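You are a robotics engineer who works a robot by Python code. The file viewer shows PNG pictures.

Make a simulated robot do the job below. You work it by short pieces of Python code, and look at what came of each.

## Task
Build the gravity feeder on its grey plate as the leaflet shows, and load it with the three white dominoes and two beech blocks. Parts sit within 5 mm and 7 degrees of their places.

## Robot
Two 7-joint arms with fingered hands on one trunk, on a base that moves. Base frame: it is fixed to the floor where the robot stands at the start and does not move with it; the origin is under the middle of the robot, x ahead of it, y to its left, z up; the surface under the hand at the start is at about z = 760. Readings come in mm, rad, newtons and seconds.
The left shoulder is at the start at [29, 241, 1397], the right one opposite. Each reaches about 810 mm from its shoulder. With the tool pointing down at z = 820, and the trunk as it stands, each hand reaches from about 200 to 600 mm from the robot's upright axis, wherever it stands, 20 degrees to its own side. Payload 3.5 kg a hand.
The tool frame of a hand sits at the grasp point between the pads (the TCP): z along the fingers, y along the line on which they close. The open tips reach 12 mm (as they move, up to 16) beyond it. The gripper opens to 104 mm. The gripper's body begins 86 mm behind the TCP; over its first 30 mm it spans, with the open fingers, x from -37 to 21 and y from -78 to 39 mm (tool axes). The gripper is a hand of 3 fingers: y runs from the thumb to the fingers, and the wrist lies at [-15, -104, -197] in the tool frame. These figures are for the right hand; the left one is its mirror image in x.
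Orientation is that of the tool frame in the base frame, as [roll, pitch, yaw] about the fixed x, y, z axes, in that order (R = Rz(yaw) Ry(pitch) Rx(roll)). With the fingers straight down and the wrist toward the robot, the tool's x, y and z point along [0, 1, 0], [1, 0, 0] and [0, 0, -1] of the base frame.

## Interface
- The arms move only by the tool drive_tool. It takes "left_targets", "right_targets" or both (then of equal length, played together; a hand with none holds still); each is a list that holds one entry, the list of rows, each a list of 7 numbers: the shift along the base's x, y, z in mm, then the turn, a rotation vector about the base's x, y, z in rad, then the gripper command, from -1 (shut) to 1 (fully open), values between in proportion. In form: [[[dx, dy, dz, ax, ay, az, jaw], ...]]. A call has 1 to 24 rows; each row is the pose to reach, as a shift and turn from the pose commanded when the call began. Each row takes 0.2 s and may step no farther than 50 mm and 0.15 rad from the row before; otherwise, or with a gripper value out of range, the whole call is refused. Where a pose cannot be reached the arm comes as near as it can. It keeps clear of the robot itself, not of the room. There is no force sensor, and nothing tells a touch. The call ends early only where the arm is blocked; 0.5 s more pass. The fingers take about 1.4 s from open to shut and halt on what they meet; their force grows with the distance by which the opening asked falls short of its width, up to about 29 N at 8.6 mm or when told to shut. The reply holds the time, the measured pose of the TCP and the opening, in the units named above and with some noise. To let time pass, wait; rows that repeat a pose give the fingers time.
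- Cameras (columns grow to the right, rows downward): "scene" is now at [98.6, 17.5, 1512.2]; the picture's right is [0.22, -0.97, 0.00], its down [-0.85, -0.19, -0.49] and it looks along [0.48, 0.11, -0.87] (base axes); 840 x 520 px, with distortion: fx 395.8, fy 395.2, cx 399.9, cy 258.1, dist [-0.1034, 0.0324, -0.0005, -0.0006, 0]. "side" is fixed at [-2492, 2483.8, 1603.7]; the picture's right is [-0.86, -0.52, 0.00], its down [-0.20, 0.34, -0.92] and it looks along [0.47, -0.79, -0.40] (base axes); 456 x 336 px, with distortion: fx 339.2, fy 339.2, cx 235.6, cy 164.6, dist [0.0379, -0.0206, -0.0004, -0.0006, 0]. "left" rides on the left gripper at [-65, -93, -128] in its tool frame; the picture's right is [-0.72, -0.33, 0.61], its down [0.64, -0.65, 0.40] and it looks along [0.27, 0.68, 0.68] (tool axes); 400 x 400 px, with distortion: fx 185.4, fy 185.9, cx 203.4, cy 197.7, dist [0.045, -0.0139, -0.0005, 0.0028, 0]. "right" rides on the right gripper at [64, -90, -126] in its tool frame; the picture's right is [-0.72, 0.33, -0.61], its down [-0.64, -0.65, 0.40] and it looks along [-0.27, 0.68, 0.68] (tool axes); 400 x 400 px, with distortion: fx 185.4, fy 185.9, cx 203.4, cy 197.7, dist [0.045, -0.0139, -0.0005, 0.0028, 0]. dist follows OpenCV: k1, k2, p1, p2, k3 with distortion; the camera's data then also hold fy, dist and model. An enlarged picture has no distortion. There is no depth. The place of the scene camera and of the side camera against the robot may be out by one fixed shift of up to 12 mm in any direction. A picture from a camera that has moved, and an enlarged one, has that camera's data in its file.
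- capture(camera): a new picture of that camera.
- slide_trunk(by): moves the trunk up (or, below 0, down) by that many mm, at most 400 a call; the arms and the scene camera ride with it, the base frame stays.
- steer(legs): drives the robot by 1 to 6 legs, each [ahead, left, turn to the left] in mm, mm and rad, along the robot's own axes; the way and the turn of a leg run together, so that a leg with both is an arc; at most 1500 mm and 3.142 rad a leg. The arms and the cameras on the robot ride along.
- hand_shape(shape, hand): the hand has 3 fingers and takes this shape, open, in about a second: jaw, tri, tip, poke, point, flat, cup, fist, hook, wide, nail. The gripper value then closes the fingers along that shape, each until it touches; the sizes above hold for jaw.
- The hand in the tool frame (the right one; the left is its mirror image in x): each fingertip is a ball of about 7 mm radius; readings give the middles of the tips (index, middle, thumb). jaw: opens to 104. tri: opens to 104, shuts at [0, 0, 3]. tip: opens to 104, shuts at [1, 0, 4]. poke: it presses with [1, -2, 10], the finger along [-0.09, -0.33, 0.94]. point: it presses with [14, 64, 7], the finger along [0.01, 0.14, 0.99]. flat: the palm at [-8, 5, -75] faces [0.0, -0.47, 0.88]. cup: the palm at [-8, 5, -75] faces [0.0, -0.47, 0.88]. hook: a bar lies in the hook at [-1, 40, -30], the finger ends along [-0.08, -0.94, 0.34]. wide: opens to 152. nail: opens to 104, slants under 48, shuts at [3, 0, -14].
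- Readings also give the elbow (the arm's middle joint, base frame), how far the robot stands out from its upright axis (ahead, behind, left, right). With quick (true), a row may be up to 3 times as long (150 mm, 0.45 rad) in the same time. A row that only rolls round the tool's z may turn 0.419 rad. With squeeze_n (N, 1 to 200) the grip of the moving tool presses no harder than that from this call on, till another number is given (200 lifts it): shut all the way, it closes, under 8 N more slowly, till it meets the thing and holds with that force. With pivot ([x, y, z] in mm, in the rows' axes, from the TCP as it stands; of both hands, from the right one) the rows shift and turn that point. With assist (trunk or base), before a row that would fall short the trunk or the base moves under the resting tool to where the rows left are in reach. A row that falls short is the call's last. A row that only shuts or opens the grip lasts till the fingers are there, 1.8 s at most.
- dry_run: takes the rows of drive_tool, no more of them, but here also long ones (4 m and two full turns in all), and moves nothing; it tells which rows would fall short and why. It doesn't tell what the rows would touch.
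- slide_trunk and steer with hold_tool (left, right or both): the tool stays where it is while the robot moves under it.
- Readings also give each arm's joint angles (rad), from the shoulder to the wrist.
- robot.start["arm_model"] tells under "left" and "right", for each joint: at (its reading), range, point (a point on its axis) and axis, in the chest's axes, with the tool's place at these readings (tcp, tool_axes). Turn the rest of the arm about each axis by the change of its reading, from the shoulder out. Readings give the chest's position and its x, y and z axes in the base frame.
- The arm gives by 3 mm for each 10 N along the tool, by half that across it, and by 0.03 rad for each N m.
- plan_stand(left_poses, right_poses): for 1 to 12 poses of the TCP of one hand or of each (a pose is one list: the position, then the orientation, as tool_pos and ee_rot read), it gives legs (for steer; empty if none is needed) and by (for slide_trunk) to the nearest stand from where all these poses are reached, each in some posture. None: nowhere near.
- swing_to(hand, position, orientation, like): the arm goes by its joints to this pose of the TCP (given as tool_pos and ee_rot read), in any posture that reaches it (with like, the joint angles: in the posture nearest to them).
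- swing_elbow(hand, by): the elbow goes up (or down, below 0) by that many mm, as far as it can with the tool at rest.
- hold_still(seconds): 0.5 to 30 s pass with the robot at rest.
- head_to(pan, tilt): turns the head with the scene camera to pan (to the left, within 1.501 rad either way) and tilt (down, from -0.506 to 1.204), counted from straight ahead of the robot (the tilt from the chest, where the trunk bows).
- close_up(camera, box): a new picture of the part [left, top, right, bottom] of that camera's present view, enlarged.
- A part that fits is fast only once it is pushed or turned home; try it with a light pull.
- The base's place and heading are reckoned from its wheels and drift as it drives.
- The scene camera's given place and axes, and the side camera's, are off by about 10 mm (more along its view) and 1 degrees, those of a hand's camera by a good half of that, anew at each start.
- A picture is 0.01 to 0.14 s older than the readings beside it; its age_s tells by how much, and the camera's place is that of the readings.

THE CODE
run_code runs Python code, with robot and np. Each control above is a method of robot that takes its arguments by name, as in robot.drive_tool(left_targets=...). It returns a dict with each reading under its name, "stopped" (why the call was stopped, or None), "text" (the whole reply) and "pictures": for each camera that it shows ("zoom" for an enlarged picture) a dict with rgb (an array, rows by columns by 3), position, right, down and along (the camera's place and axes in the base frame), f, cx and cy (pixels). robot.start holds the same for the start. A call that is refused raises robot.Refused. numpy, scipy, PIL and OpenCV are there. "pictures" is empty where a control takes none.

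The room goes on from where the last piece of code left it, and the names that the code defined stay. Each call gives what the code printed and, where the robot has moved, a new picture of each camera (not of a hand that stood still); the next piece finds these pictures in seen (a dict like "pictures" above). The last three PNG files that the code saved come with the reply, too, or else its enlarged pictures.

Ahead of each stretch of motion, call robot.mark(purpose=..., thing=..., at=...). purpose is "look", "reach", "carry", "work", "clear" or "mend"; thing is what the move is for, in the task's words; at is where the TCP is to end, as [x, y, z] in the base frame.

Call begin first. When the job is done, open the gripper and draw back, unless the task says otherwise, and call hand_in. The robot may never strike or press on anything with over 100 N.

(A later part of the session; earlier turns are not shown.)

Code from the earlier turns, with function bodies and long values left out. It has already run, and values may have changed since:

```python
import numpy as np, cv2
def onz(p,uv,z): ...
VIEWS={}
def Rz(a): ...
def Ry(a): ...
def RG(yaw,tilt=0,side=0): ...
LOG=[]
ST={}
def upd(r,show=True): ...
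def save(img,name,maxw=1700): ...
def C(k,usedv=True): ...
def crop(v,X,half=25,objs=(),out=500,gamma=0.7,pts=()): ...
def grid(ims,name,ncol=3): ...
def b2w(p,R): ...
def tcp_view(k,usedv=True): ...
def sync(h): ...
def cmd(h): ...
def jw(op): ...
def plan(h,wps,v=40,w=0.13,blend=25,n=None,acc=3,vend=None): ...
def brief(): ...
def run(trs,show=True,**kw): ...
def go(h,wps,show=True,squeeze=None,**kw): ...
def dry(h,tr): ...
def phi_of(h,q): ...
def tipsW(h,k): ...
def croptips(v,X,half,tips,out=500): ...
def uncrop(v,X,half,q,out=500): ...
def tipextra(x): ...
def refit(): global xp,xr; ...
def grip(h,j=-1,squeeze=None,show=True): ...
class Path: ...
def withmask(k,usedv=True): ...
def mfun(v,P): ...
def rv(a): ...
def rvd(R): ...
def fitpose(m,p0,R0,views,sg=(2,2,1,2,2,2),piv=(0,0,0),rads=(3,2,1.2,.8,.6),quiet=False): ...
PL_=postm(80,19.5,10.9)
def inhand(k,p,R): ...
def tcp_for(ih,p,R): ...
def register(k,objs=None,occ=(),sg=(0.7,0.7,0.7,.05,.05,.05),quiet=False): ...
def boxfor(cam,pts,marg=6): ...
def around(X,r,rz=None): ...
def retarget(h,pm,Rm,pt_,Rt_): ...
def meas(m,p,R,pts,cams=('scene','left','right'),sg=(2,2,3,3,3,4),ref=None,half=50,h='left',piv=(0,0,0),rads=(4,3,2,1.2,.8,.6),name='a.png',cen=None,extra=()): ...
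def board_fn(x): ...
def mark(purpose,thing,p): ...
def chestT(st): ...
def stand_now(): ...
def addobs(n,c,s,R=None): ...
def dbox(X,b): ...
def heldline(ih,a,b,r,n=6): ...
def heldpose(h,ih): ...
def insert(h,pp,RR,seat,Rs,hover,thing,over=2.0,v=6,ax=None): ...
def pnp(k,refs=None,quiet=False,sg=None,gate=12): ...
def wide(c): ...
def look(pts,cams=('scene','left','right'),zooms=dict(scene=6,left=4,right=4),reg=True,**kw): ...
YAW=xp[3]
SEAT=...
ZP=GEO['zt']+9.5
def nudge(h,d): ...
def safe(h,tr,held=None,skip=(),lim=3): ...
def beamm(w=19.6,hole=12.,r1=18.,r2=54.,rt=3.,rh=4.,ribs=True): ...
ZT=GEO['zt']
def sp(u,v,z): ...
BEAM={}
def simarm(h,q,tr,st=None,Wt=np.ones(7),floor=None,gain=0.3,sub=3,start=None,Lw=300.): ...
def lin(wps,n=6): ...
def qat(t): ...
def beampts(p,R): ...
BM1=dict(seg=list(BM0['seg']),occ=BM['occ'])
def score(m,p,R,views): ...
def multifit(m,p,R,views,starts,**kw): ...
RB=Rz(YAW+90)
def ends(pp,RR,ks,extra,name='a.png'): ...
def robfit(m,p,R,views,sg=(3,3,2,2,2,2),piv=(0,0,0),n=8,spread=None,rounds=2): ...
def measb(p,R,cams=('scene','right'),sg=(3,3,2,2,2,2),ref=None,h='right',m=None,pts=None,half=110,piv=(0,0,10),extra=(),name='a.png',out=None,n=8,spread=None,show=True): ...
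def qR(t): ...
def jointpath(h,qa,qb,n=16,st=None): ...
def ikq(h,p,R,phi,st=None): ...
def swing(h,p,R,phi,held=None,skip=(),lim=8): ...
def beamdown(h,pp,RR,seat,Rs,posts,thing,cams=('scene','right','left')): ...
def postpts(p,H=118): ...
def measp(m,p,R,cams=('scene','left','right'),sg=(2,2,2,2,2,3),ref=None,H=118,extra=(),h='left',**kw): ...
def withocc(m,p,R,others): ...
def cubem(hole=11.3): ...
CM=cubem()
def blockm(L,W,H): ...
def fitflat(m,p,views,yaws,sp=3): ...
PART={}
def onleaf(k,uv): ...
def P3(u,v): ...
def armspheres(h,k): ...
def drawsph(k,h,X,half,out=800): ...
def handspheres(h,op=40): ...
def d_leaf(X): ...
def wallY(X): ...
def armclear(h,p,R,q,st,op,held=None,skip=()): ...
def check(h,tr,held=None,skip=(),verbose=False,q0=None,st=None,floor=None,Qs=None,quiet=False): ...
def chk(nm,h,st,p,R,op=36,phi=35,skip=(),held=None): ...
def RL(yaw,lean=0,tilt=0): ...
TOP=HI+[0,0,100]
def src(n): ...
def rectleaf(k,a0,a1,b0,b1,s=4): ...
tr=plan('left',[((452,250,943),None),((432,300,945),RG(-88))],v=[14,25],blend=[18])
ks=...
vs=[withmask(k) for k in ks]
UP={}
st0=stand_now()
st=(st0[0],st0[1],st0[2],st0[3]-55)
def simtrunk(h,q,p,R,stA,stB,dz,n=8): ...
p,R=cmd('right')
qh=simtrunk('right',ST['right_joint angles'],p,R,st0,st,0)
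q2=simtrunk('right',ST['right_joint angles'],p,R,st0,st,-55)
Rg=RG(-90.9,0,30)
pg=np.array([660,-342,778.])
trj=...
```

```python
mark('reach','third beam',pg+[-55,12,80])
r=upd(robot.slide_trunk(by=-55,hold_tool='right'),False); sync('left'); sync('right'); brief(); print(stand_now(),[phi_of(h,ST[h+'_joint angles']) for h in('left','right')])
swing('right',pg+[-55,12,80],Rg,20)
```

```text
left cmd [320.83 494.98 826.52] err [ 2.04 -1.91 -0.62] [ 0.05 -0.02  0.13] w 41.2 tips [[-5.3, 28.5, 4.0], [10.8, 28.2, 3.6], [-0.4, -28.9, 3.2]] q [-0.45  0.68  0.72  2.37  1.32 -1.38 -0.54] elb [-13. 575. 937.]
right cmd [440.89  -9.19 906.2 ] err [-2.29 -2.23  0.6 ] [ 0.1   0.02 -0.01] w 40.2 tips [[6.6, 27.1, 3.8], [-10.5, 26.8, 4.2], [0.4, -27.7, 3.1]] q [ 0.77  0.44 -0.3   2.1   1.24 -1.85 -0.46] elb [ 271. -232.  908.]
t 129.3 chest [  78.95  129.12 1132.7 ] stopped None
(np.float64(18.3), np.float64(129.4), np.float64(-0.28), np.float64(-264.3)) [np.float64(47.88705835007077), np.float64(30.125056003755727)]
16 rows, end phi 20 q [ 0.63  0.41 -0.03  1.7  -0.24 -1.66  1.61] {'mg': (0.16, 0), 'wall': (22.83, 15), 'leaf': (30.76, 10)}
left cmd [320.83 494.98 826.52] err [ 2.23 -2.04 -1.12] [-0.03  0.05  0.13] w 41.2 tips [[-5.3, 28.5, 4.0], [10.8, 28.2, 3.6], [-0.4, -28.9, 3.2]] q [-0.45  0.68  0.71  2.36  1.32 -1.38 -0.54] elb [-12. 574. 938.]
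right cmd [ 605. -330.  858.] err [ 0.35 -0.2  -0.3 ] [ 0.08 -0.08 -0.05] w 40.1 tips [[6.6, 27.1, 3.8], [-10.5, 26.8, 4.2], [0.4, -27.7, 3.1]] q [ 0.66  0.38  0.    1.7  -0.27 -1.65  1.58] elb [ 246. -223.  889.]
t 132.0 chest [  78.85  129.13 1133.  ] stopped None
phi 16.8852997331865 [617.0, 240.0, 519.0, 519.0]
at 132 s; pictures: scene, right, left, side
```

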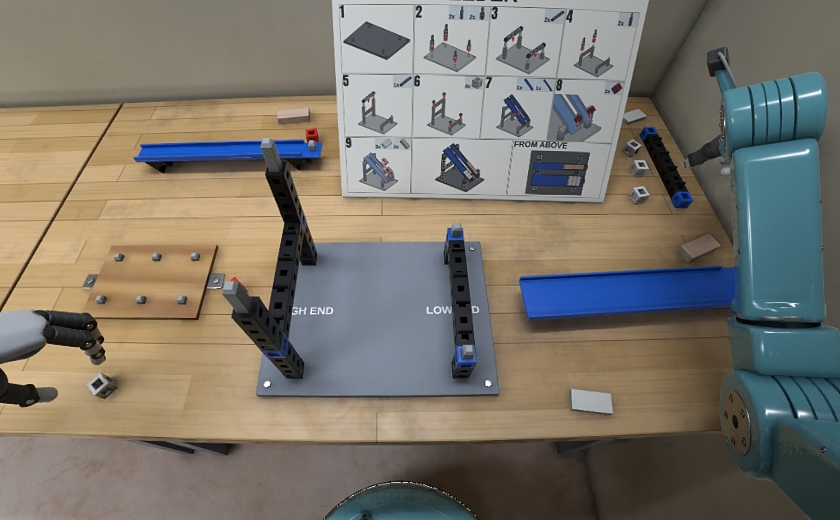

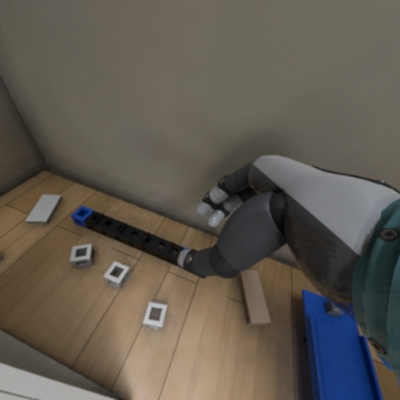

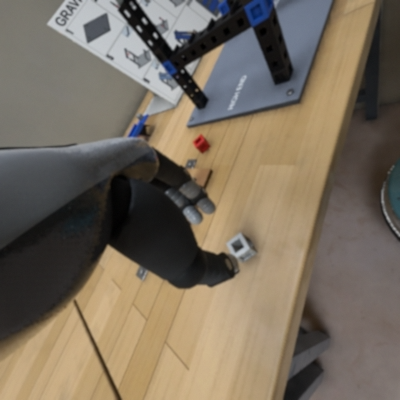

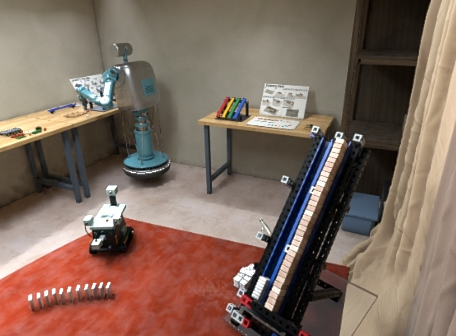

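```python
c,Rc=b2w(np.array(ST['chest position']),np.array(ST['chest axes']).T); print(c,rvd(Rc))
seenz={}
for L in LOG:
    if 'chest position' in L:
        c_,Rc_=b2w(np.array(L['chest position']),np.array(L['chest axes']).T); seenz[round(c_[2]/5)]=(c_.round(1),rvd(Rc_).round(2),L['robot x, y, heading'],L['trunk travel left (down, up)'])
for k,v in seenz.items(): print(v)
kr=wide('right'); kl=wide('left'); ksc=wide('scene'); print(kr,kl,ksc)
for k in (kr,kl): h=VIEWS[k]['cam']; t=tcp_view(k); print(h,t[0]-cmd(h)[0],rvd(t[1]@cmd(h)[1].T))
save(VIEWS[kr]['rgb'],'a.png'); save(VIEWS[ksc]['rgb'],'b.png')
```

```text
[  78.85  129.13 1133.  ] [ 0.03 11.15 -0.28]
(array([  19.2,  128.9, 1396.9]), array([ 0.  ,  1.44, -0.28]), [-6.2, 130.1, 0.12], [-492.0, 262.0])
(array([  17. ,  131. , 1397.5]), array([-0.06,  1.42, -0.28]), [-6.2, 129.7, 0.12], [-492.0, 262.0])
(array([  60.7,  128.7, 1186.4]), array([ 0.02,  8.18, -0.28]), [-6.2, 130.1, 0.12], [-282.0, 472.0])
(array([  60.8,  129.5, 1188. ]), array([ 0.02,  8.22, -0.28]), [-6.2, 130.1, 0.12], [-282.0, 472.0])
(array([  78.8,  129.1, 1133. ]), array([ 0.03, 11.15, -0.28]), [-6.2, 130.1, 0.12], [-227.0, 527.0])
pnp rw162 294 [-0.43 -0.86  1.3  -0.03  0.    0.02] sd [0.29 0.35 0.23] med 0.3
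pnp lw163 1280 [ 1.29 -1.53 -0.93  0.08 -0.06  0.1 ] sd [0.05 0.07 0.06] med 0.21
pnp sw164 1800 [ 0.09  0.08 -0.24  0.   -0.02  0.  ] sd [0.11 0.1  0.1 ] med 0.18
rw162 lw163 sw164
right [ 0.32 -0.45 -0.89] [ 0.01 -0.09 -0.05]
left [ 1.64 -1.31 -1.42] [ 0.04 -0.02  0.1 ]
at 132 s; pictures: a.png, b.png
```

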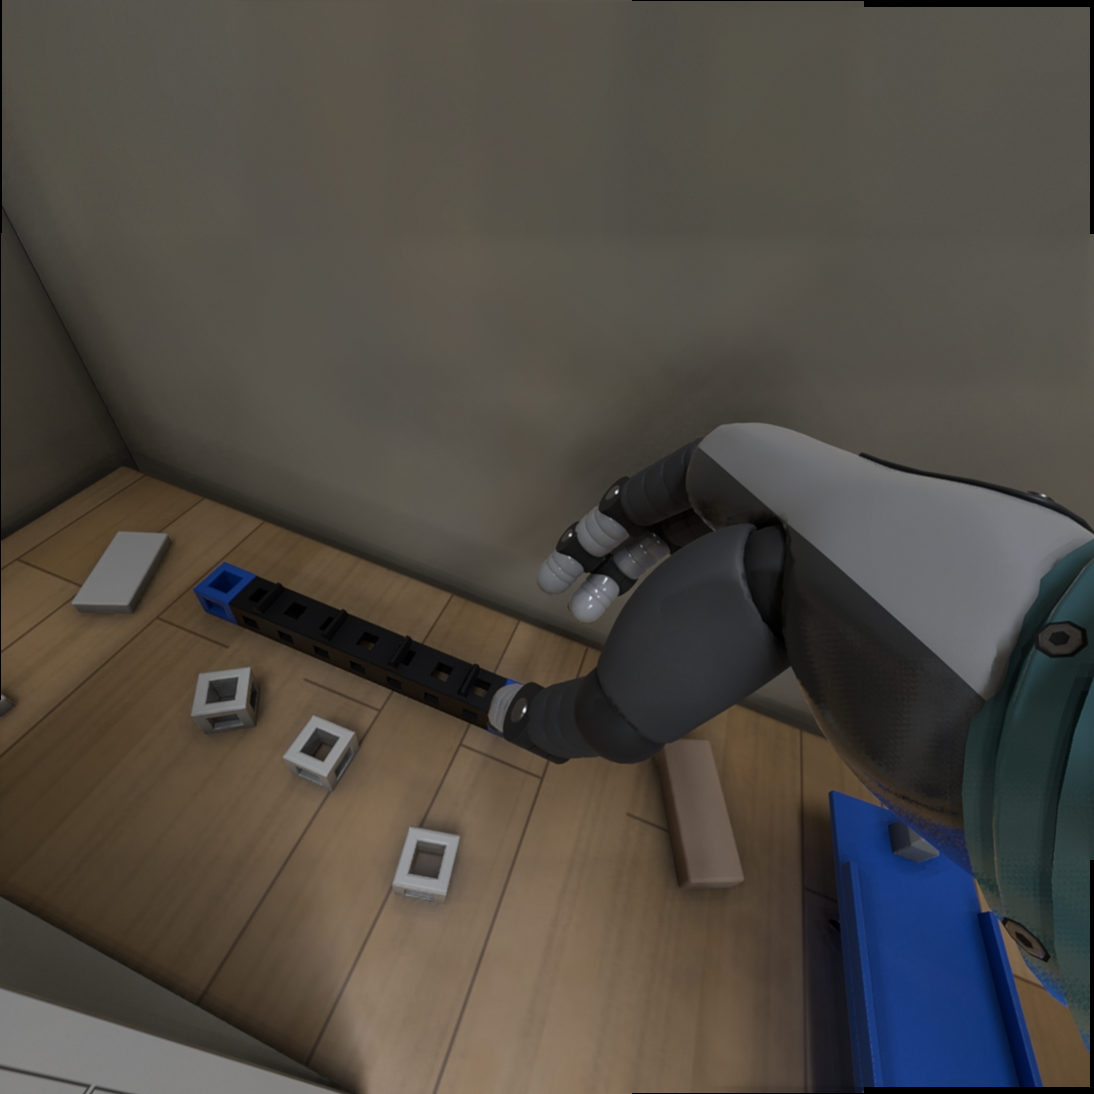

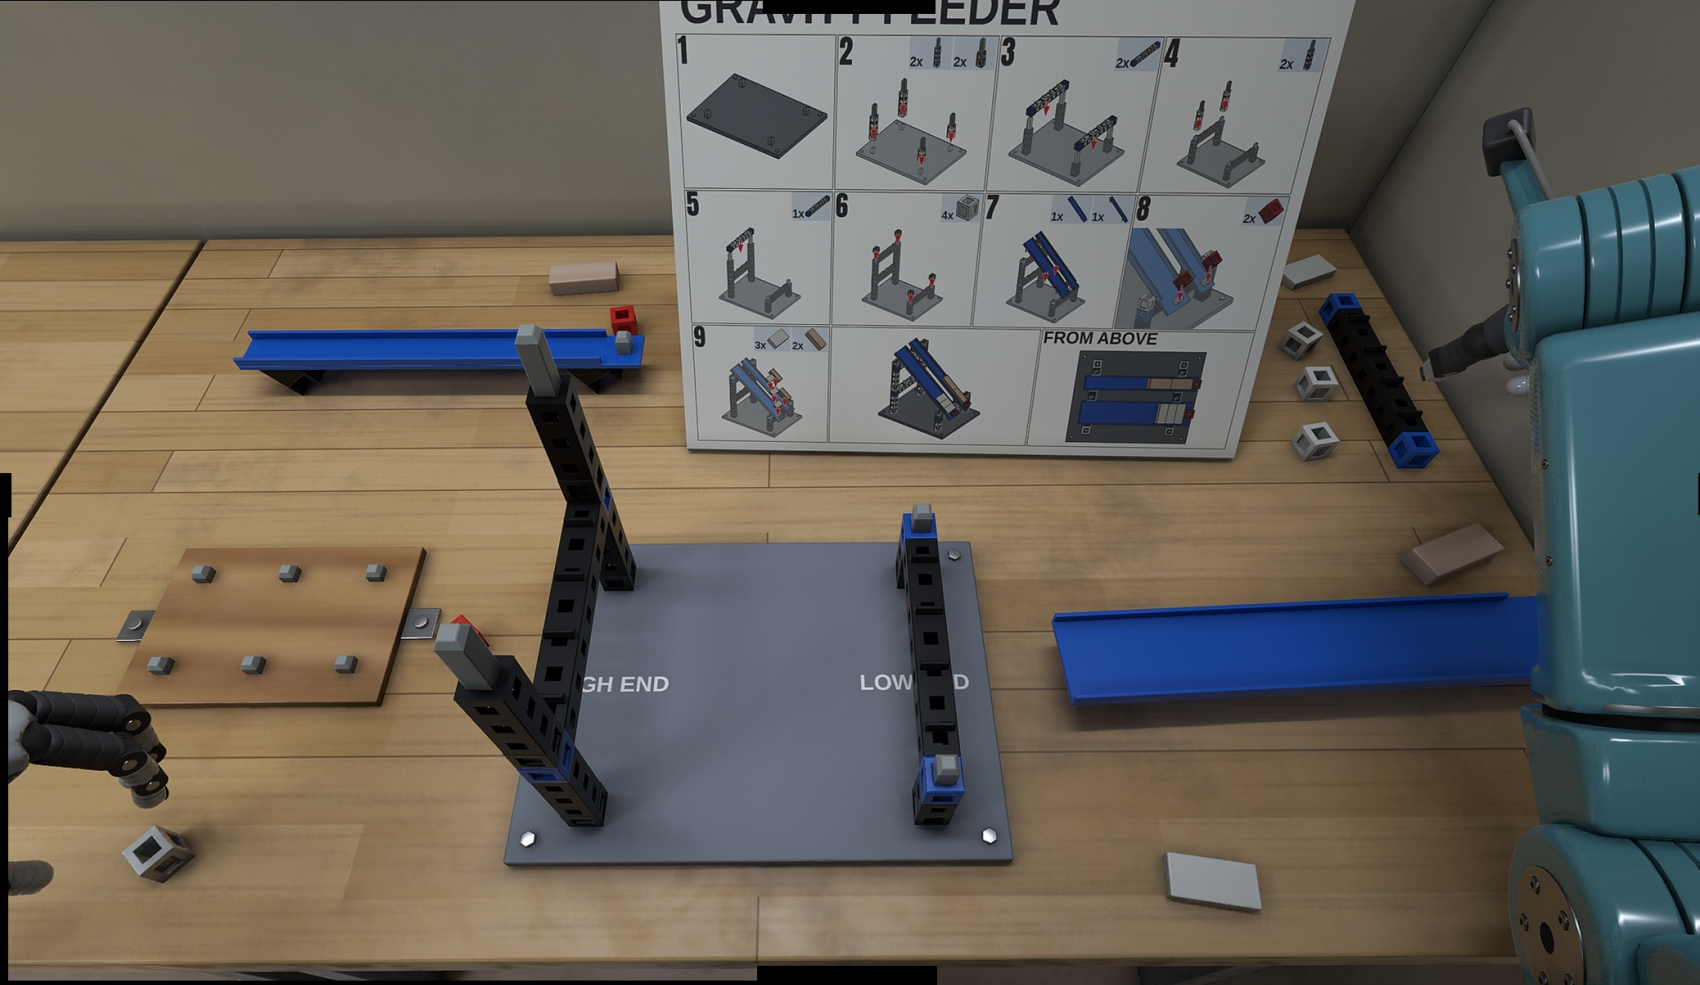

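```python
def bow(dz): return max(0,-dz-87)*0.055, max(0,-dz-90)*0.343
def chestT(st):
    X0,Y0,hd,dz=st; R=Rz(hd); a,f=bow(dz); return np.array([X0,Y0,1397+dz])+R@[9+f,0,0],R@Ry(1.43+a)
def stand_now():
    c,Rc=b2w(np.array(ST['chest position']),np.array(ST['chest axes']).T); hd=np.degrees(np.arctan2(Rc[1,0],Rc[0,0])); dz=c[2]-1397
    o=c-Rz(hd)@[9+bow(dz)[1],0,0]; return tuple(float(x) for x in(round(o[0],1),round(o[1],1),round(hd,2),round(dz,1)))
print(stand_now()); nudge('left',[1.7,-1.6,-1.0])
ks=look([[600,-360,760],[860,-360,760],[600,-250,790],[860,-250,790],[490,-360,760]],('scene','right')); vs=[withmask(k) for k in ks]; print(ks)
pb,Rb=robfit(BM1,*BEAM['b3'],vs,sg=(2,2,.5,.5,.5,1),piv=(0,0,10)); print('b3',pb,rvd(Rb))
objs=[(BM1,pb,Rb)]
DOM=blockm(48,24,7.6); BE=blockm(60,24.5,14)
for n,m in(('w2',CM),('w3',CM),('w4',CM),('dom2',DOM),('be1',BE)):
    p,y=fitflat(m,PART[n][0],vs,[PART[n][1]],sp=1.5); print(n,p,y,p-PART[n][0],y-PART[n][1]); objs.append((m,p,Rz(y))); PART[n]=(p,y)
grid([crop(v,[690,-320,770],170,objs,850) for v in vs],'a.png',2)
v=C(kr)
for uv in((140,470),(300,530),(450,592),(590,645),(740,705),(830,740)): print(onz(v,uv,ZT))
```

```text
(10.2, 129.5, -0.28, -264.0)
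['s165', 'r166']
scores [860, 860, 860, 859, 859, 859, 858, 858, 857, 857]
b3 [ 690.81 -342.31  759.86] [ -0.31  -0.27 -90.86]
w2 [ 732.02 -296.09  759.78] 33.196405777060505 [-0.19  0.03  0.  ] -0.457204903161994
w3 [ 681.39 -291.39  759.78] -0.28286181579639313 [-0.18  0.01  0.  ] 0.06360738563216861
w4 [ 620.36 -269.13  759.78] 11.158301052169419 [-0.09  0.03  0.  ] 0.4000678513888669
dom2 [ 829.31 -336.33  759.78] 23.682887173230213 [-0.5   0.21  0.  ] 0.10620820032001177
be1 [ 517.8  -331.57  759.78] 21.541519399361366 [-0.09 -0.2   0.  ] 0.05110196285492208
[ 887.97 -401.81  759.78]
[ 775.91 -402.71  759.78]
[ 674.48 -399.69  759.78]
[ 586.76 -400.16  759.78]
[ 497.14 -398.63  759.78]
[ 445.83 -398.37  759.78]
at 132 s; pictures: a.png
```

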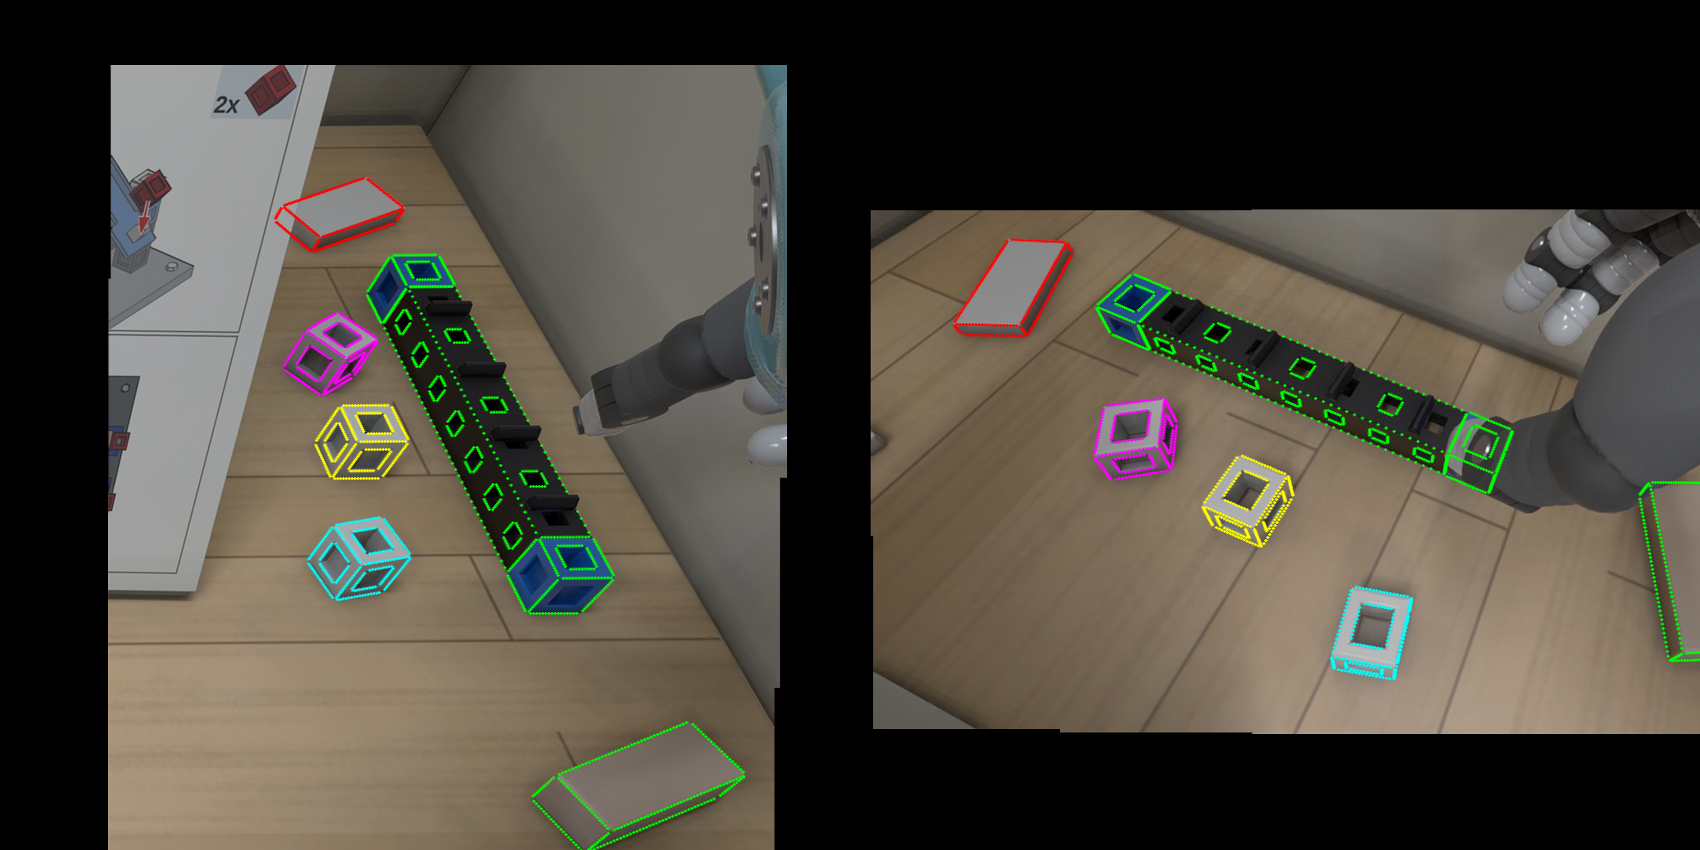

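```python
BEAM['b3']=(pb,Rz(-90.86)); st=stand_now()
for ln in (10,15,20,25,30):
  for X in (652,658):
    Rg=RG(-90.86,0,ln); z=759.8+7.5+1.5+11*np.sin(np.radians(ln))+4*np.cos(np.radians(ln))
    pg=np.array([X,-342.31+(690.8-X)*0.015,z]); chk(f'{ln} {X} {z:.1f}','right',st,pg,Rg,32,18,skip=('b3',))
    ih=(Rg.T@(pb-pg),Rg.T@Rz(-90.86)); pc,Rc=tcp_for(ih,TOP,RB)
    for ph in (25,40): chk(f'   top {ph}','right',st,pc+[0,0,46],Rc,20,ph)
```

```text
10 652 774.6 [ 1.02  0.33 -0.17  0.9  -0.29 -1.5   1.54] {'reach': 34, 'mg': np.float64(0.5), 'wall': 13, 'leaf': 2, 'table': 2, 'w3': 12, 'w4': 26}
   top 25  [ 1.29 -0.31 -0.52  1.32  1.02 -1.88 -0.36] {'mg': np.float64(0.09), 'FLp': 25}
   top 40  [ 1.38 -0.19 -0.71  1.32  1.24 -1.73 -0.28] {'mg': np.float64(0.22), 'FLp': 25}
10 658 774.6 [ 1.05  0.32 -0.18  0.84 -0.29 -1.48  1.55] {'reach': 28, 'mg': np.float64(0.53), 'wall': 13, 'leaf': 2, 'table': 2, 'w3': 6, 'w4': 29}
   top 25  [ 1.28 -0.31 -0.52  1.35  1.02 -1.89 -0.34] {'mg': np.float64(0.09), 'FLp': 30}
   top 40  [ 1.37 -0.18 -0.71  1.35  1.24 -1.73 -0.26] {'mg': np.float64(0.22), 'FLp': 30}
15 652 775.5 [ 0.93  0.34 -0.14  1.03 -0.28 -1.48  1.58] {'mg': np.float64(0.53), 'wall': 13, 'leaf': 7, 'table': 2, 'w3': 13, 'w4': 25}
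   top 25  [ 1.32 -0.31 -0.51  1.23  1.08 -1.88 -0.34] {'mg': np.float64(0.09), 'FLp': 26}
   top 40  [ 1.41 -0.19 -0.7   1.23  1.31 -1.73 -0.29] {'mg': np.float64(0.21), 'FLp': 26}
15 658 775.5 [ 0.96  0.33 -0.15  0.98 -0.29 -1.46  1.58] {'reach': 42, 'mg': np.float64(0.55), 'wall': 13, 'leaf': 5, 'table': 2, 'w3': 7, 'w4': 28}
   top 25  [ 1.31 -0.31 -0.51  1.27  1.08 -1.88 -0.32] {'mg': np.float64(0.09), 'FLp': 31}
   top 40  [ 1.39 -0.19 -0.71  1.27  1.3  -1.73 -0.26] {'mg': np.float64(0.21), 'FLp': 31}
20 652 776.3 [ 0.86  0.35 -0.11  1.13 -0.29 -1.44  1.62] {'mg': np.float64(0.56), 'wall': 13, 'leaf': 17, 'table': 2, 'w3': 14, 'w4': 24}
   top 25  [ 1.35 -0.31 -0.5   1.14  1.14 -1.87 -0.34] {'mg': np.float64(0.09), 'FLp': 26}
   top 40  [ 1.43 -0.2  -0.7   1.14  1.37 -1.74 -0.29] {'mg': np.float64(0.2), 'FLp': 26}
20 658 776.3 [ 0.89  0.34 -0.12  1.09 -0.29 -1.43  1.63] {'mg': np.float64(0.58), 'wall': 13, 'leaf': 13, 'table': 2, 'w3': 8, 'w4': 27}
   top 25  [ 1.34 -0.31 -0.5   1.18  1.14 -1.88 -0.31] {'mg': np.float64(0.09), 'FLp': 31}
   top 40  [ 1.42 -0.2  -0.7   1.18  1.37 -1.74 -0.27] {'mg': np.float64(0.2), 'FLp': 31}
25 652 777.1 [ 0.79  0.35 -0.09  1.22 -0.29 -1.39  1.67] {'mg': np.float64(0.61), 'wall': 13, 'leaf': 28, 'table': 2, 'w3': 14, 'w4': 23}
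   top 25  [ 1.38 -0.32 -0.49  1.04  1.2  -1.87 -0.34] {'mg': np.float64(0.08), 'FLp': 27}
   top 40  [ 1.45 -0.22 -0.7   1.04  1.43 -1.74 -0.3 ] {'mg': np.float64(0.19), 'FLp': 27}
25 658 777.1 [ 0.82  0.35 -0.1   1.18 -0.29 -1.38  1.67] {'mg': np.float64(0.63), 'wall': 13, 'leaf': 24, 'table': 2, 'w3': 9, 'w4': 25}
   top 25  [ 1.36 -0.31 -0.49  1.08  1.2  -1.88 -0.31] {'mg': np.float64(0.09), 'FLp': 32}
   top 40  [ 1.44 -0.21 -0.7   1.08  1.43 -1.74 -0.27] {'mg': np.float64(0.19), 'FLp': 32}
30 652 777.8 [ 0.73  0.35 -0.07  1.29 -0.3  -1.33  1.72] {'mg': np.float64(0.67), 'wall': 13, 'leaf': 40, 'table': 2, 'w3': 15, 'w4': 23}
   top 25  [ 1.41 -0.33 -0.48  0.93  1.25 -1.87 -0.34] {'reach': 37, 'mg': np.float64(0.08), 'FLp': 27}
   top 40  [ 1.48 -0.23 -0.7   0.93  1.49 -1.75 -0.32] {'reach': 37, 'mg': np.float64(0.17), 'FLp': 27}
30 658 777.8 [ 0.75  0.35 -0.08  1.25 -0.3  -1.32  1.73] {'mg': np.float64(0.69), 'wall': 13, 'leaf': 35, 'table': 2, 'w3': 10, 'w4': 24}
   top 25  [ 1.39 -0.32 -0.48  0.98  1.25 -1.88 -0.31] {'reach': 42, 'mg': np.float64(0.08), 'FLp': 32}
   top 40  [ 1.46 -0.22 -0.7   0.98  1.49 -1.75 -0.29] {'reach': 42, 'mg': np.float64(0.18), 'FLp': 32}
at 132 s; pictures: none, as the robot has not moved
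```

```python
Rg=RG(-90.86,0,22); pg=np.array([657,-341.8+0.4,776.7+0.7])
mark('reach','third beam',pg)
tr=plan('right',[(pg+[-12,0,42],Rg,jw(32)),(pg,Rg)],v=[18,9],blend=15,acc=2)
safe('right',tr,skip=('b3',)); run({'right':tr})
pp,RR=measb(pb,Rz(-90.86),('scene','right'),sg=(1,1,.5,.5,.5,1))
```

```text
10 rows, end phi 16 q [ 0.85  0.33 -0.09  1.14 -0.31 -1.41  1.63] {'mg': (0.37, 0), 'wall': (13.23, 5), 'leaf': (18.05, 9), 'table': (2.29, 9), 'w3': (9.47, 9), 'w4': (25.89, 9)}
left cmd [322.53 493.38 825.52] err [-0.52  0.81 -0.52] [-0.03  0.05  0.13] w 41.2 tips [[-5.3, 28.5, 4.0], [10.8, 28.2, 3.6], [-0.4, -28.9, 3.2]] q [-0.45  0.68  0.72  2.37  1.32 -1.38 -0.55] elb [-17. 575. 937.]
right cmd [ 657.  -341.4  777.4] err [ 0.13 -0.17 -0.8 ] [ 0.03 -0.23 -0.18] w 32.2 tips [[6.1, 23.9, 3.9], [-10.3, 23.1, 3.9], [-1.0, -24.9, 3.0]] q [ 0.85  0.34 -0.1   1.14 -0.3  -1.41  1.64] elb [ 297. -212.  919.]
t 134.4 chest [  78.85  129.13 1132.9 ] stopped None
pnp sw167 1800 [ 0.03  0.03 -0.29  0.01 -0.02  0.  ] sd [0.11 0.1  0.1 ] med 0.19
pnp rw169 254 [ 1.05 -0.7   0.03  0.04  0.08  0.02] sd [0.25 0.22 0.13] med 0.36
scores [735, 735, 735, 735, 734, 734, 734, 734, 734, 734]
part-ref [ 0.24 -0.16 -0.19] [-0.11  0.12 -0.  ]
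tcp-cmd [ 0.06 -0.21 -0.49] inhand [24.95  0.26 28.82] [-22.34  -0.03   0.12]
at 134 s; pictures: scene, right, side, a.png
```

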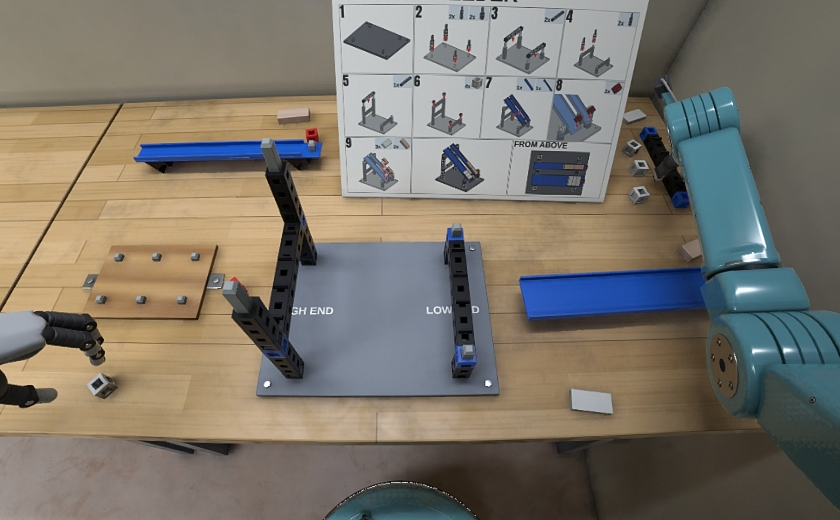

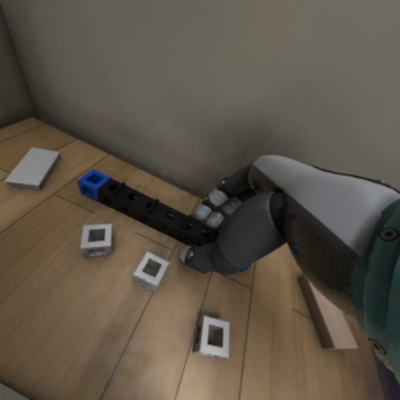

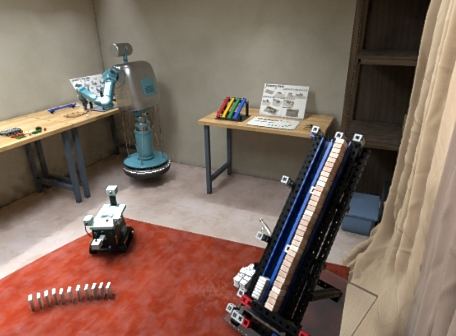

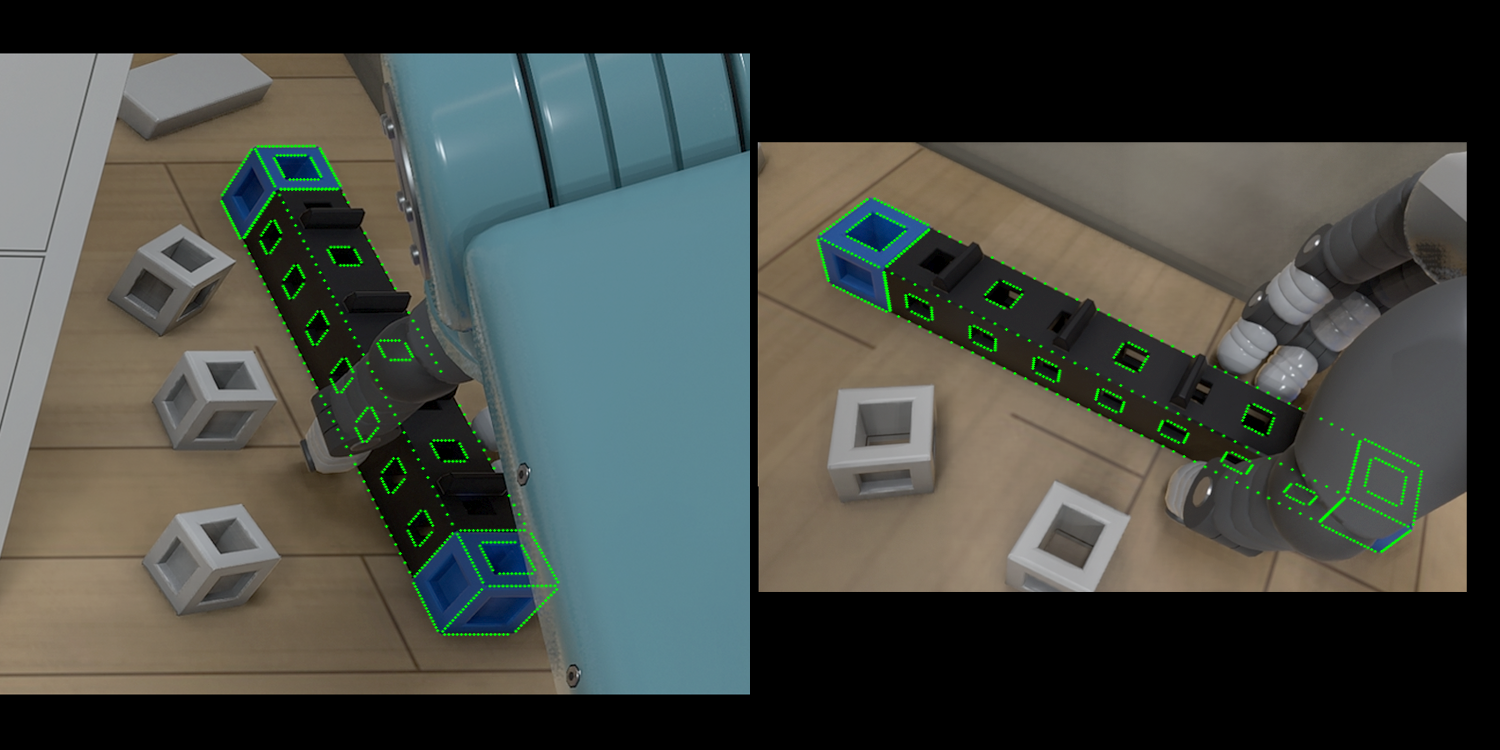

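```python
grip('right',-1,squeeze=6)
pp,RR=measb(pb,Rz(-90.86),('scene','right'),sg=(3,3,1,2,1,2))
```

```text
left cmd [322.53 493.38 825.52] err [-0.52  0.81 -0.52] [-0.03  0.05  0.13] w 41.2 tips [[-5.3, 28.5, 4.0], [10.8, 28.2, 3.6], [-0.4, -28.9, 3.2]] q [-0.45  0.68  0.72  2.37  1.32 -1.38 -0.55] elb [-17. 575. 937.]
right cmd [ 657.  -341.4  777.4] err [-0.17 -0.13 -1.  ] [-0.04 -0.23 -0.26] w 16.9 tips [[5.7, 15.8, 3.8], [-10.2, 14.5, 3.3], [0.2, -16.0, 3.3]] q [ 0.85  0.34 -0.1   1.14 -0.3  -1.41  1.64] elb [ 297. -212.  919.]
t 135.7 chest [  78.85  129.13 1132.9 ] stopped None
pnp sw171 1800 [ 0.07  0.09 -0.2   0.   -0.01  0.  ] sd [0.11 0.1  0.1 ] med 0.19
pnp rw173 212 [ 0.88 -0.69 -0.07  0.01  0.06  0.03] sd [0.25 0.24 0.14] med 0.37
scores [761, 761, 761, 761, 761, 761, 761, 761, 761, 761]
part-ref [0.2  2.04 0.1 ] [ 1.53  0.12 -0.08]
tcp-cmd [-0.28 -0.24 -0.84] inhand [25.43 -1.98 28.33] [-22.37   1.6   -0.29]
at 136 s; pictures: scene, right, side, a.png
```

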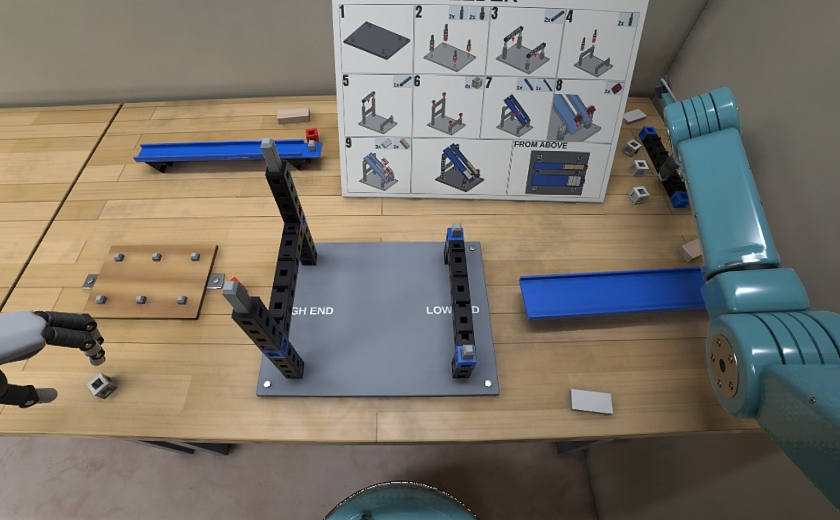

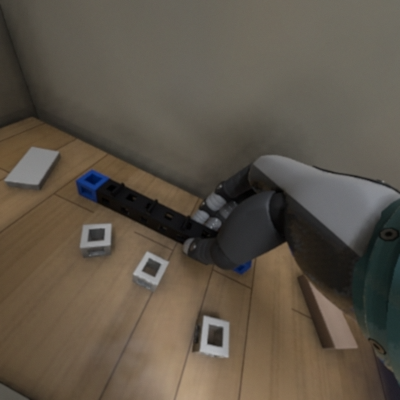

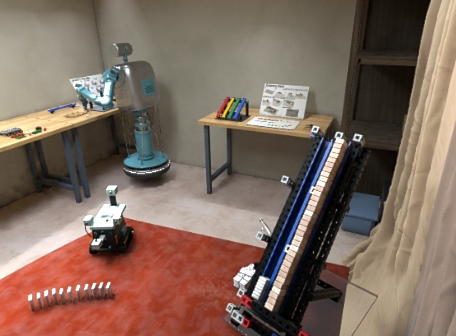

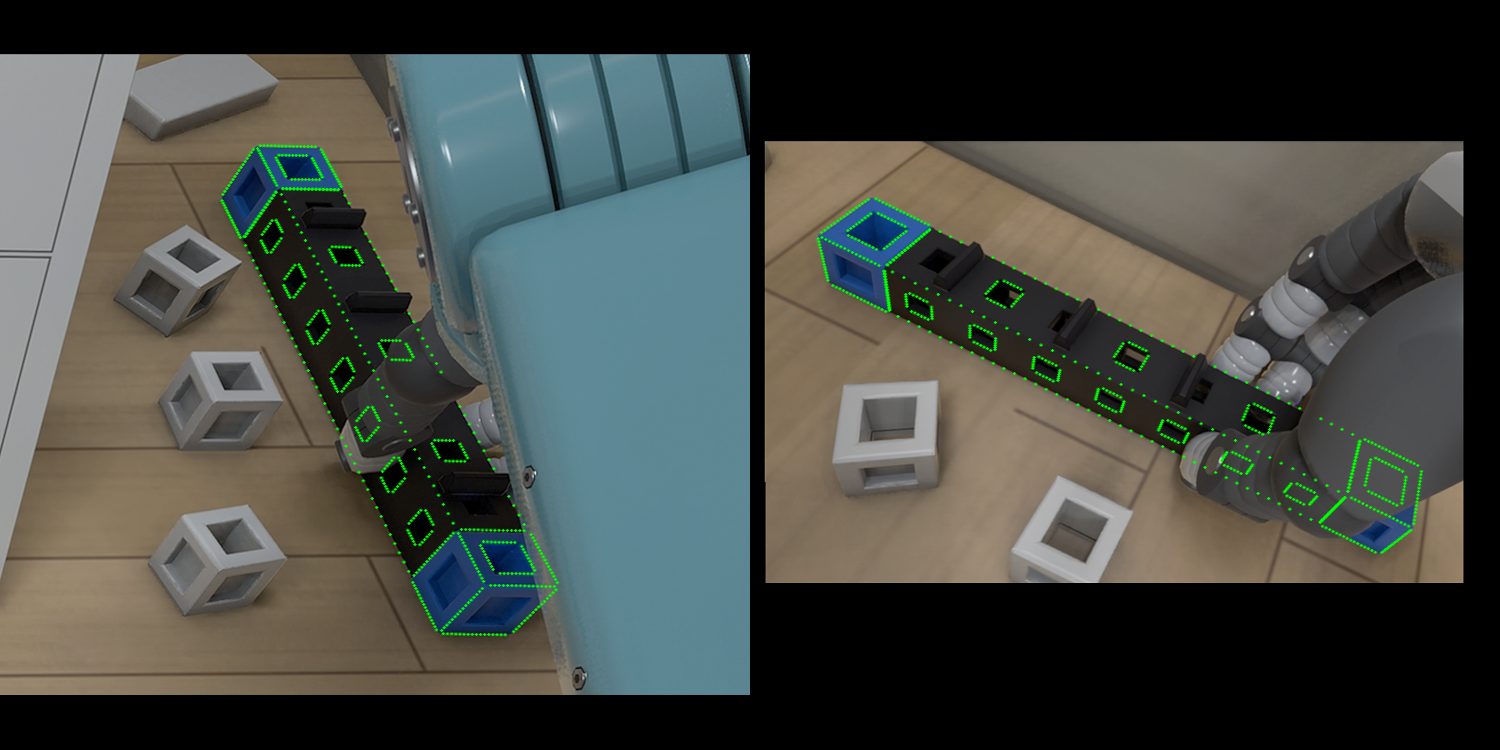

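```python
ih=measb.ih; held=heldline(ih,(0,-82,10),(0,82,10),15,9)
TOPm=np.r_[(UP['FL'][0][:2]+UP['NL'][0][:2])/2,ZP+180]; print(TOPm)
pc,Rc=tcp_for(ih,TOPm,RB); print(pc,rvd(Rc@RG(0).T))
p,R=cmd('right')
def RM(a): return Rz(a)@R
wps=[(p+[-6,0,35],R),((545,-305,880),RM(5)),((480,-170,950),RM(65)),((455,40,1020),RM(130)),(pc+[0,-40,62],Rc),(pc+[0,0,52],Rc)]
tr=plan('right',wps,v=[10,28,36,36,30,12],w=0.125,blend=[20,70,100,90,20])
check('right',tr,held,skip=('b3',),verbose=True)
dry('right',tr)
```

```text
[424.73 250.72 949.28]
[459.03 252.01 965.84] [18.85 16.24 88.7 ]
0 [ 656. -341.  781.] [ 0.85  0.34 -0.1   1.15 -0.3  -1.42  1.63] 17 {'wall': 16, 'leaf': 20, 'table': -1, 'w2': 16, 'w3': 13, 'dom2': 28}
1 [ 655. -341.  787.] [ 0.85  0.34 -0.1   1.17 -0.3  -1.44  1.62] 17 {'wall': 16, 'leaf': 23, 'table': 5, 'w2': 16, 'w3': 17}
2 [ 654. -341.  797.] [ 0.85  0.35 -0.09  1.21 -0.29 -1.47  1.6 ] 17 {'wall': 16, 'leaf': 29, 'table': 15, 'w2': 17, 'w3': 23}
3 [ 651. -341.  806.] [ 0.85  0.35 -0.09  1.25 -0.29 -1.5   1.59] 17 {'wall': 17, 'table': 23, 'w2': 21, 'w3': 28}
4 [ 642. -338.  817.] [ 0.82  0.36 -0.08  1.33 -0.28 -1.56  1.57] 17 {'wall': 19, 'w2': 27}
5 [ 621. -331.  832.] [ 0.76  0.38 -0.06  1.49 -0.26 -1.65  1.53] 18 {'wall': 26}
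6 [ 599. -323.  846.] [ 0.7   0.4  -0.04  1.64 -0.24 -1.73  1.5 ] 19 {}
7 [ 577. -314.  860.] [ 0.65  0.41 -0.03  1.77 -0.22 -1.81  1.47] 19 {}
8 [ 559. -302.  873.] [ 0.62  0.41 -0.02  1.89 -0.22 -1.89  1.45] 20 {}
9 [ 545. -289.  884.] [ 0.59  0.43 -0.01  2.   -0.17 -1.92  1.39] 20 {}
10 [ 535. -277.  893.] [ 0.55  0.45  0.02  2.09 -0.09 -1.92  1.32] 21 {}
11 [ 526. -263.  901.] [ 0.52  0.47  0.04  2.16  0.   -1.92  1.24] 22 {'leaf': 30}
12 [ 518. -249.  909.] [ 0.5   0.48  0.07  2.22  0.09 -1.92  1.18] 22 {}
13 [ 510. -233.  917.] [ 0.49  0.49  0.09  2.28  0.19 -1.92  1.11] 22 {}
14 [ 503. -216.  926.] [ 0.49  0.5   0.11  2.32  0.28 -1.92  1.05] 22 {}
15 [ 497. -199.  934.] [ 0.5   0.5   0.12  2.35  0.38 -1.93  0.99] 21 {}
16 [ 491. -182.  941.] [ 0.52  0.5   0.13  2.37  0.47 -1.94  0.93] 21 {}
17 [ 485. -163.  949.] [ 0.55  0.5   0.13  2.38  0.56 -1.95  0.88] 20 {}
18 [ 480. -143.  957.] [ 0.58  0.49  0.11  2.38  0.65 -1.96  0.83] 20 {}
19 [ 476. -123.  965.] [ 0.63  0.48  0.09  2.38  0.73 -1.97  0.79] 19 {}
20 [ 472. -101.  973.] [ 0.68  0.46  0.06  2.37  0.8  -1.99  0.75] 19 {}
21 [469. -79. 980.] [ 0.73  0.44  0.02  2.34  0.87 -2.    0.71] 19 {}
22 [466. -57. 988.] [ 0.79  0.41 -0.03  2.31  0.93 -2.    0.67] 19 {}
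23 [464. -34. 995.] [ 0.84  0.38 -0.07  2.27  0.98 -2.01  0.63] 19 {}
24 [ 462.  -11. 1002.] [ 0.89  0.34 -0.12  2.23  1.03 -2.01  0.59] 19 {}
25 [ 460.   11. 1008.] [ 0.94  0.3  -0.17  2.17  1.07 -2.    0.53] 19 {}
26 [ 458.   34. 1013.] [ 0.99  0.25 -0.22  2.11  1.11 -1.99  0.48] 20 {}
27 [ 457.   58. 1017.] [ 1.03  0.2  -0.27  2.04  1.15 -1.98  0.41] 20 {}
28 [ 457.   81. 1020.] [ 1.07  0.15 -0.31  1.95  1.18 -1.97  0.33] 21 {}
29 [ 457.  105. 1023.] [ 1.11  0.1  -0.36  1.86  1.2  -1.95  0.25] 22 {}
30 [ 457.  129. 1024.] [ 1.16  0.04 -0.4   1.75  1.23 -1.94  0.15] 23 {}
31 [ 458.  153. 1025.] [ 1.2  -0.02 -0.44  1.63  1.25 -1.92  0.05] 24 {}
32 [ 458.  177. 1026.] [ 1.26 -0.08 -0.47  1.5   1.28 -1.91 -0.07] 26 {}
33 [ 459.  200. 1027.] [ 1.32 -0.15 -0.5   1.34  1.3  -1.9  -0.19] 27 {}
34 [ 459.  218. 1026.] [ 1.35 -0.2  -0.52  1.24  1.3  -1.89 -0.27] 28 {'NLp': 28, 'FLp': 28}
35 [ 459.  229. 1024.] [ 1.36 -0.22 -0.53  1.21  1.29 -1.86 -0.28] 29 {'NLp': 19, 'FLp': 19}
36 [ 459.  241. 1021.] [ 1.37 -0.25 -0.55  1.17  1.28 -1.84 -0.29] 29 {'NLp': 13, 'FLp': 13}
37 [ 459.  248. 1019.] [ 1.37 -0.26 -0.55  1.15  1.27 -1.83 -0.29] 30 {'NLp': 10, 'FLp': 10}
38 [ 459.  252. 1018.] [ 1.38 -0.27 -0.56  1.13  1.27 -1.82 -0.3 ] 30 {'NLp': 9, 'FLp': 9}
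39 rows, end phi 30 q [ 1.38 -0.27 -0.56  1.13  1.27 -1.82 -0.3 ] {'mg': (0.0, 22), 'wall': (16.38, 1), 'leaf': (19.77, 0), 'table': (-1.44, 0), 'NLp': (9.0, 38), 'FLp': (9.0, 38), 'w2': (15.86, 1), 'w3': (13.27, 0), 'w4': (30.31, 0), 'dom2': (27.7, 0)}
right hand would fall short: row 18 (row 18: joint 2, 7 at its end (1 is at the shoulder); short by 23.0 mm and 3.334 rad; another posture of the arm reaches the last pose; with assist the robot looks for a place from which the rows are in reach)
right fingertips at the last pose, as now bent (base frame): [[414.0, 322.0, 1017.0], [430.0, 324.0, 1010.0], [424.0, 292.0, 1015.0]]
at 136 s; pictures: scene, side
```

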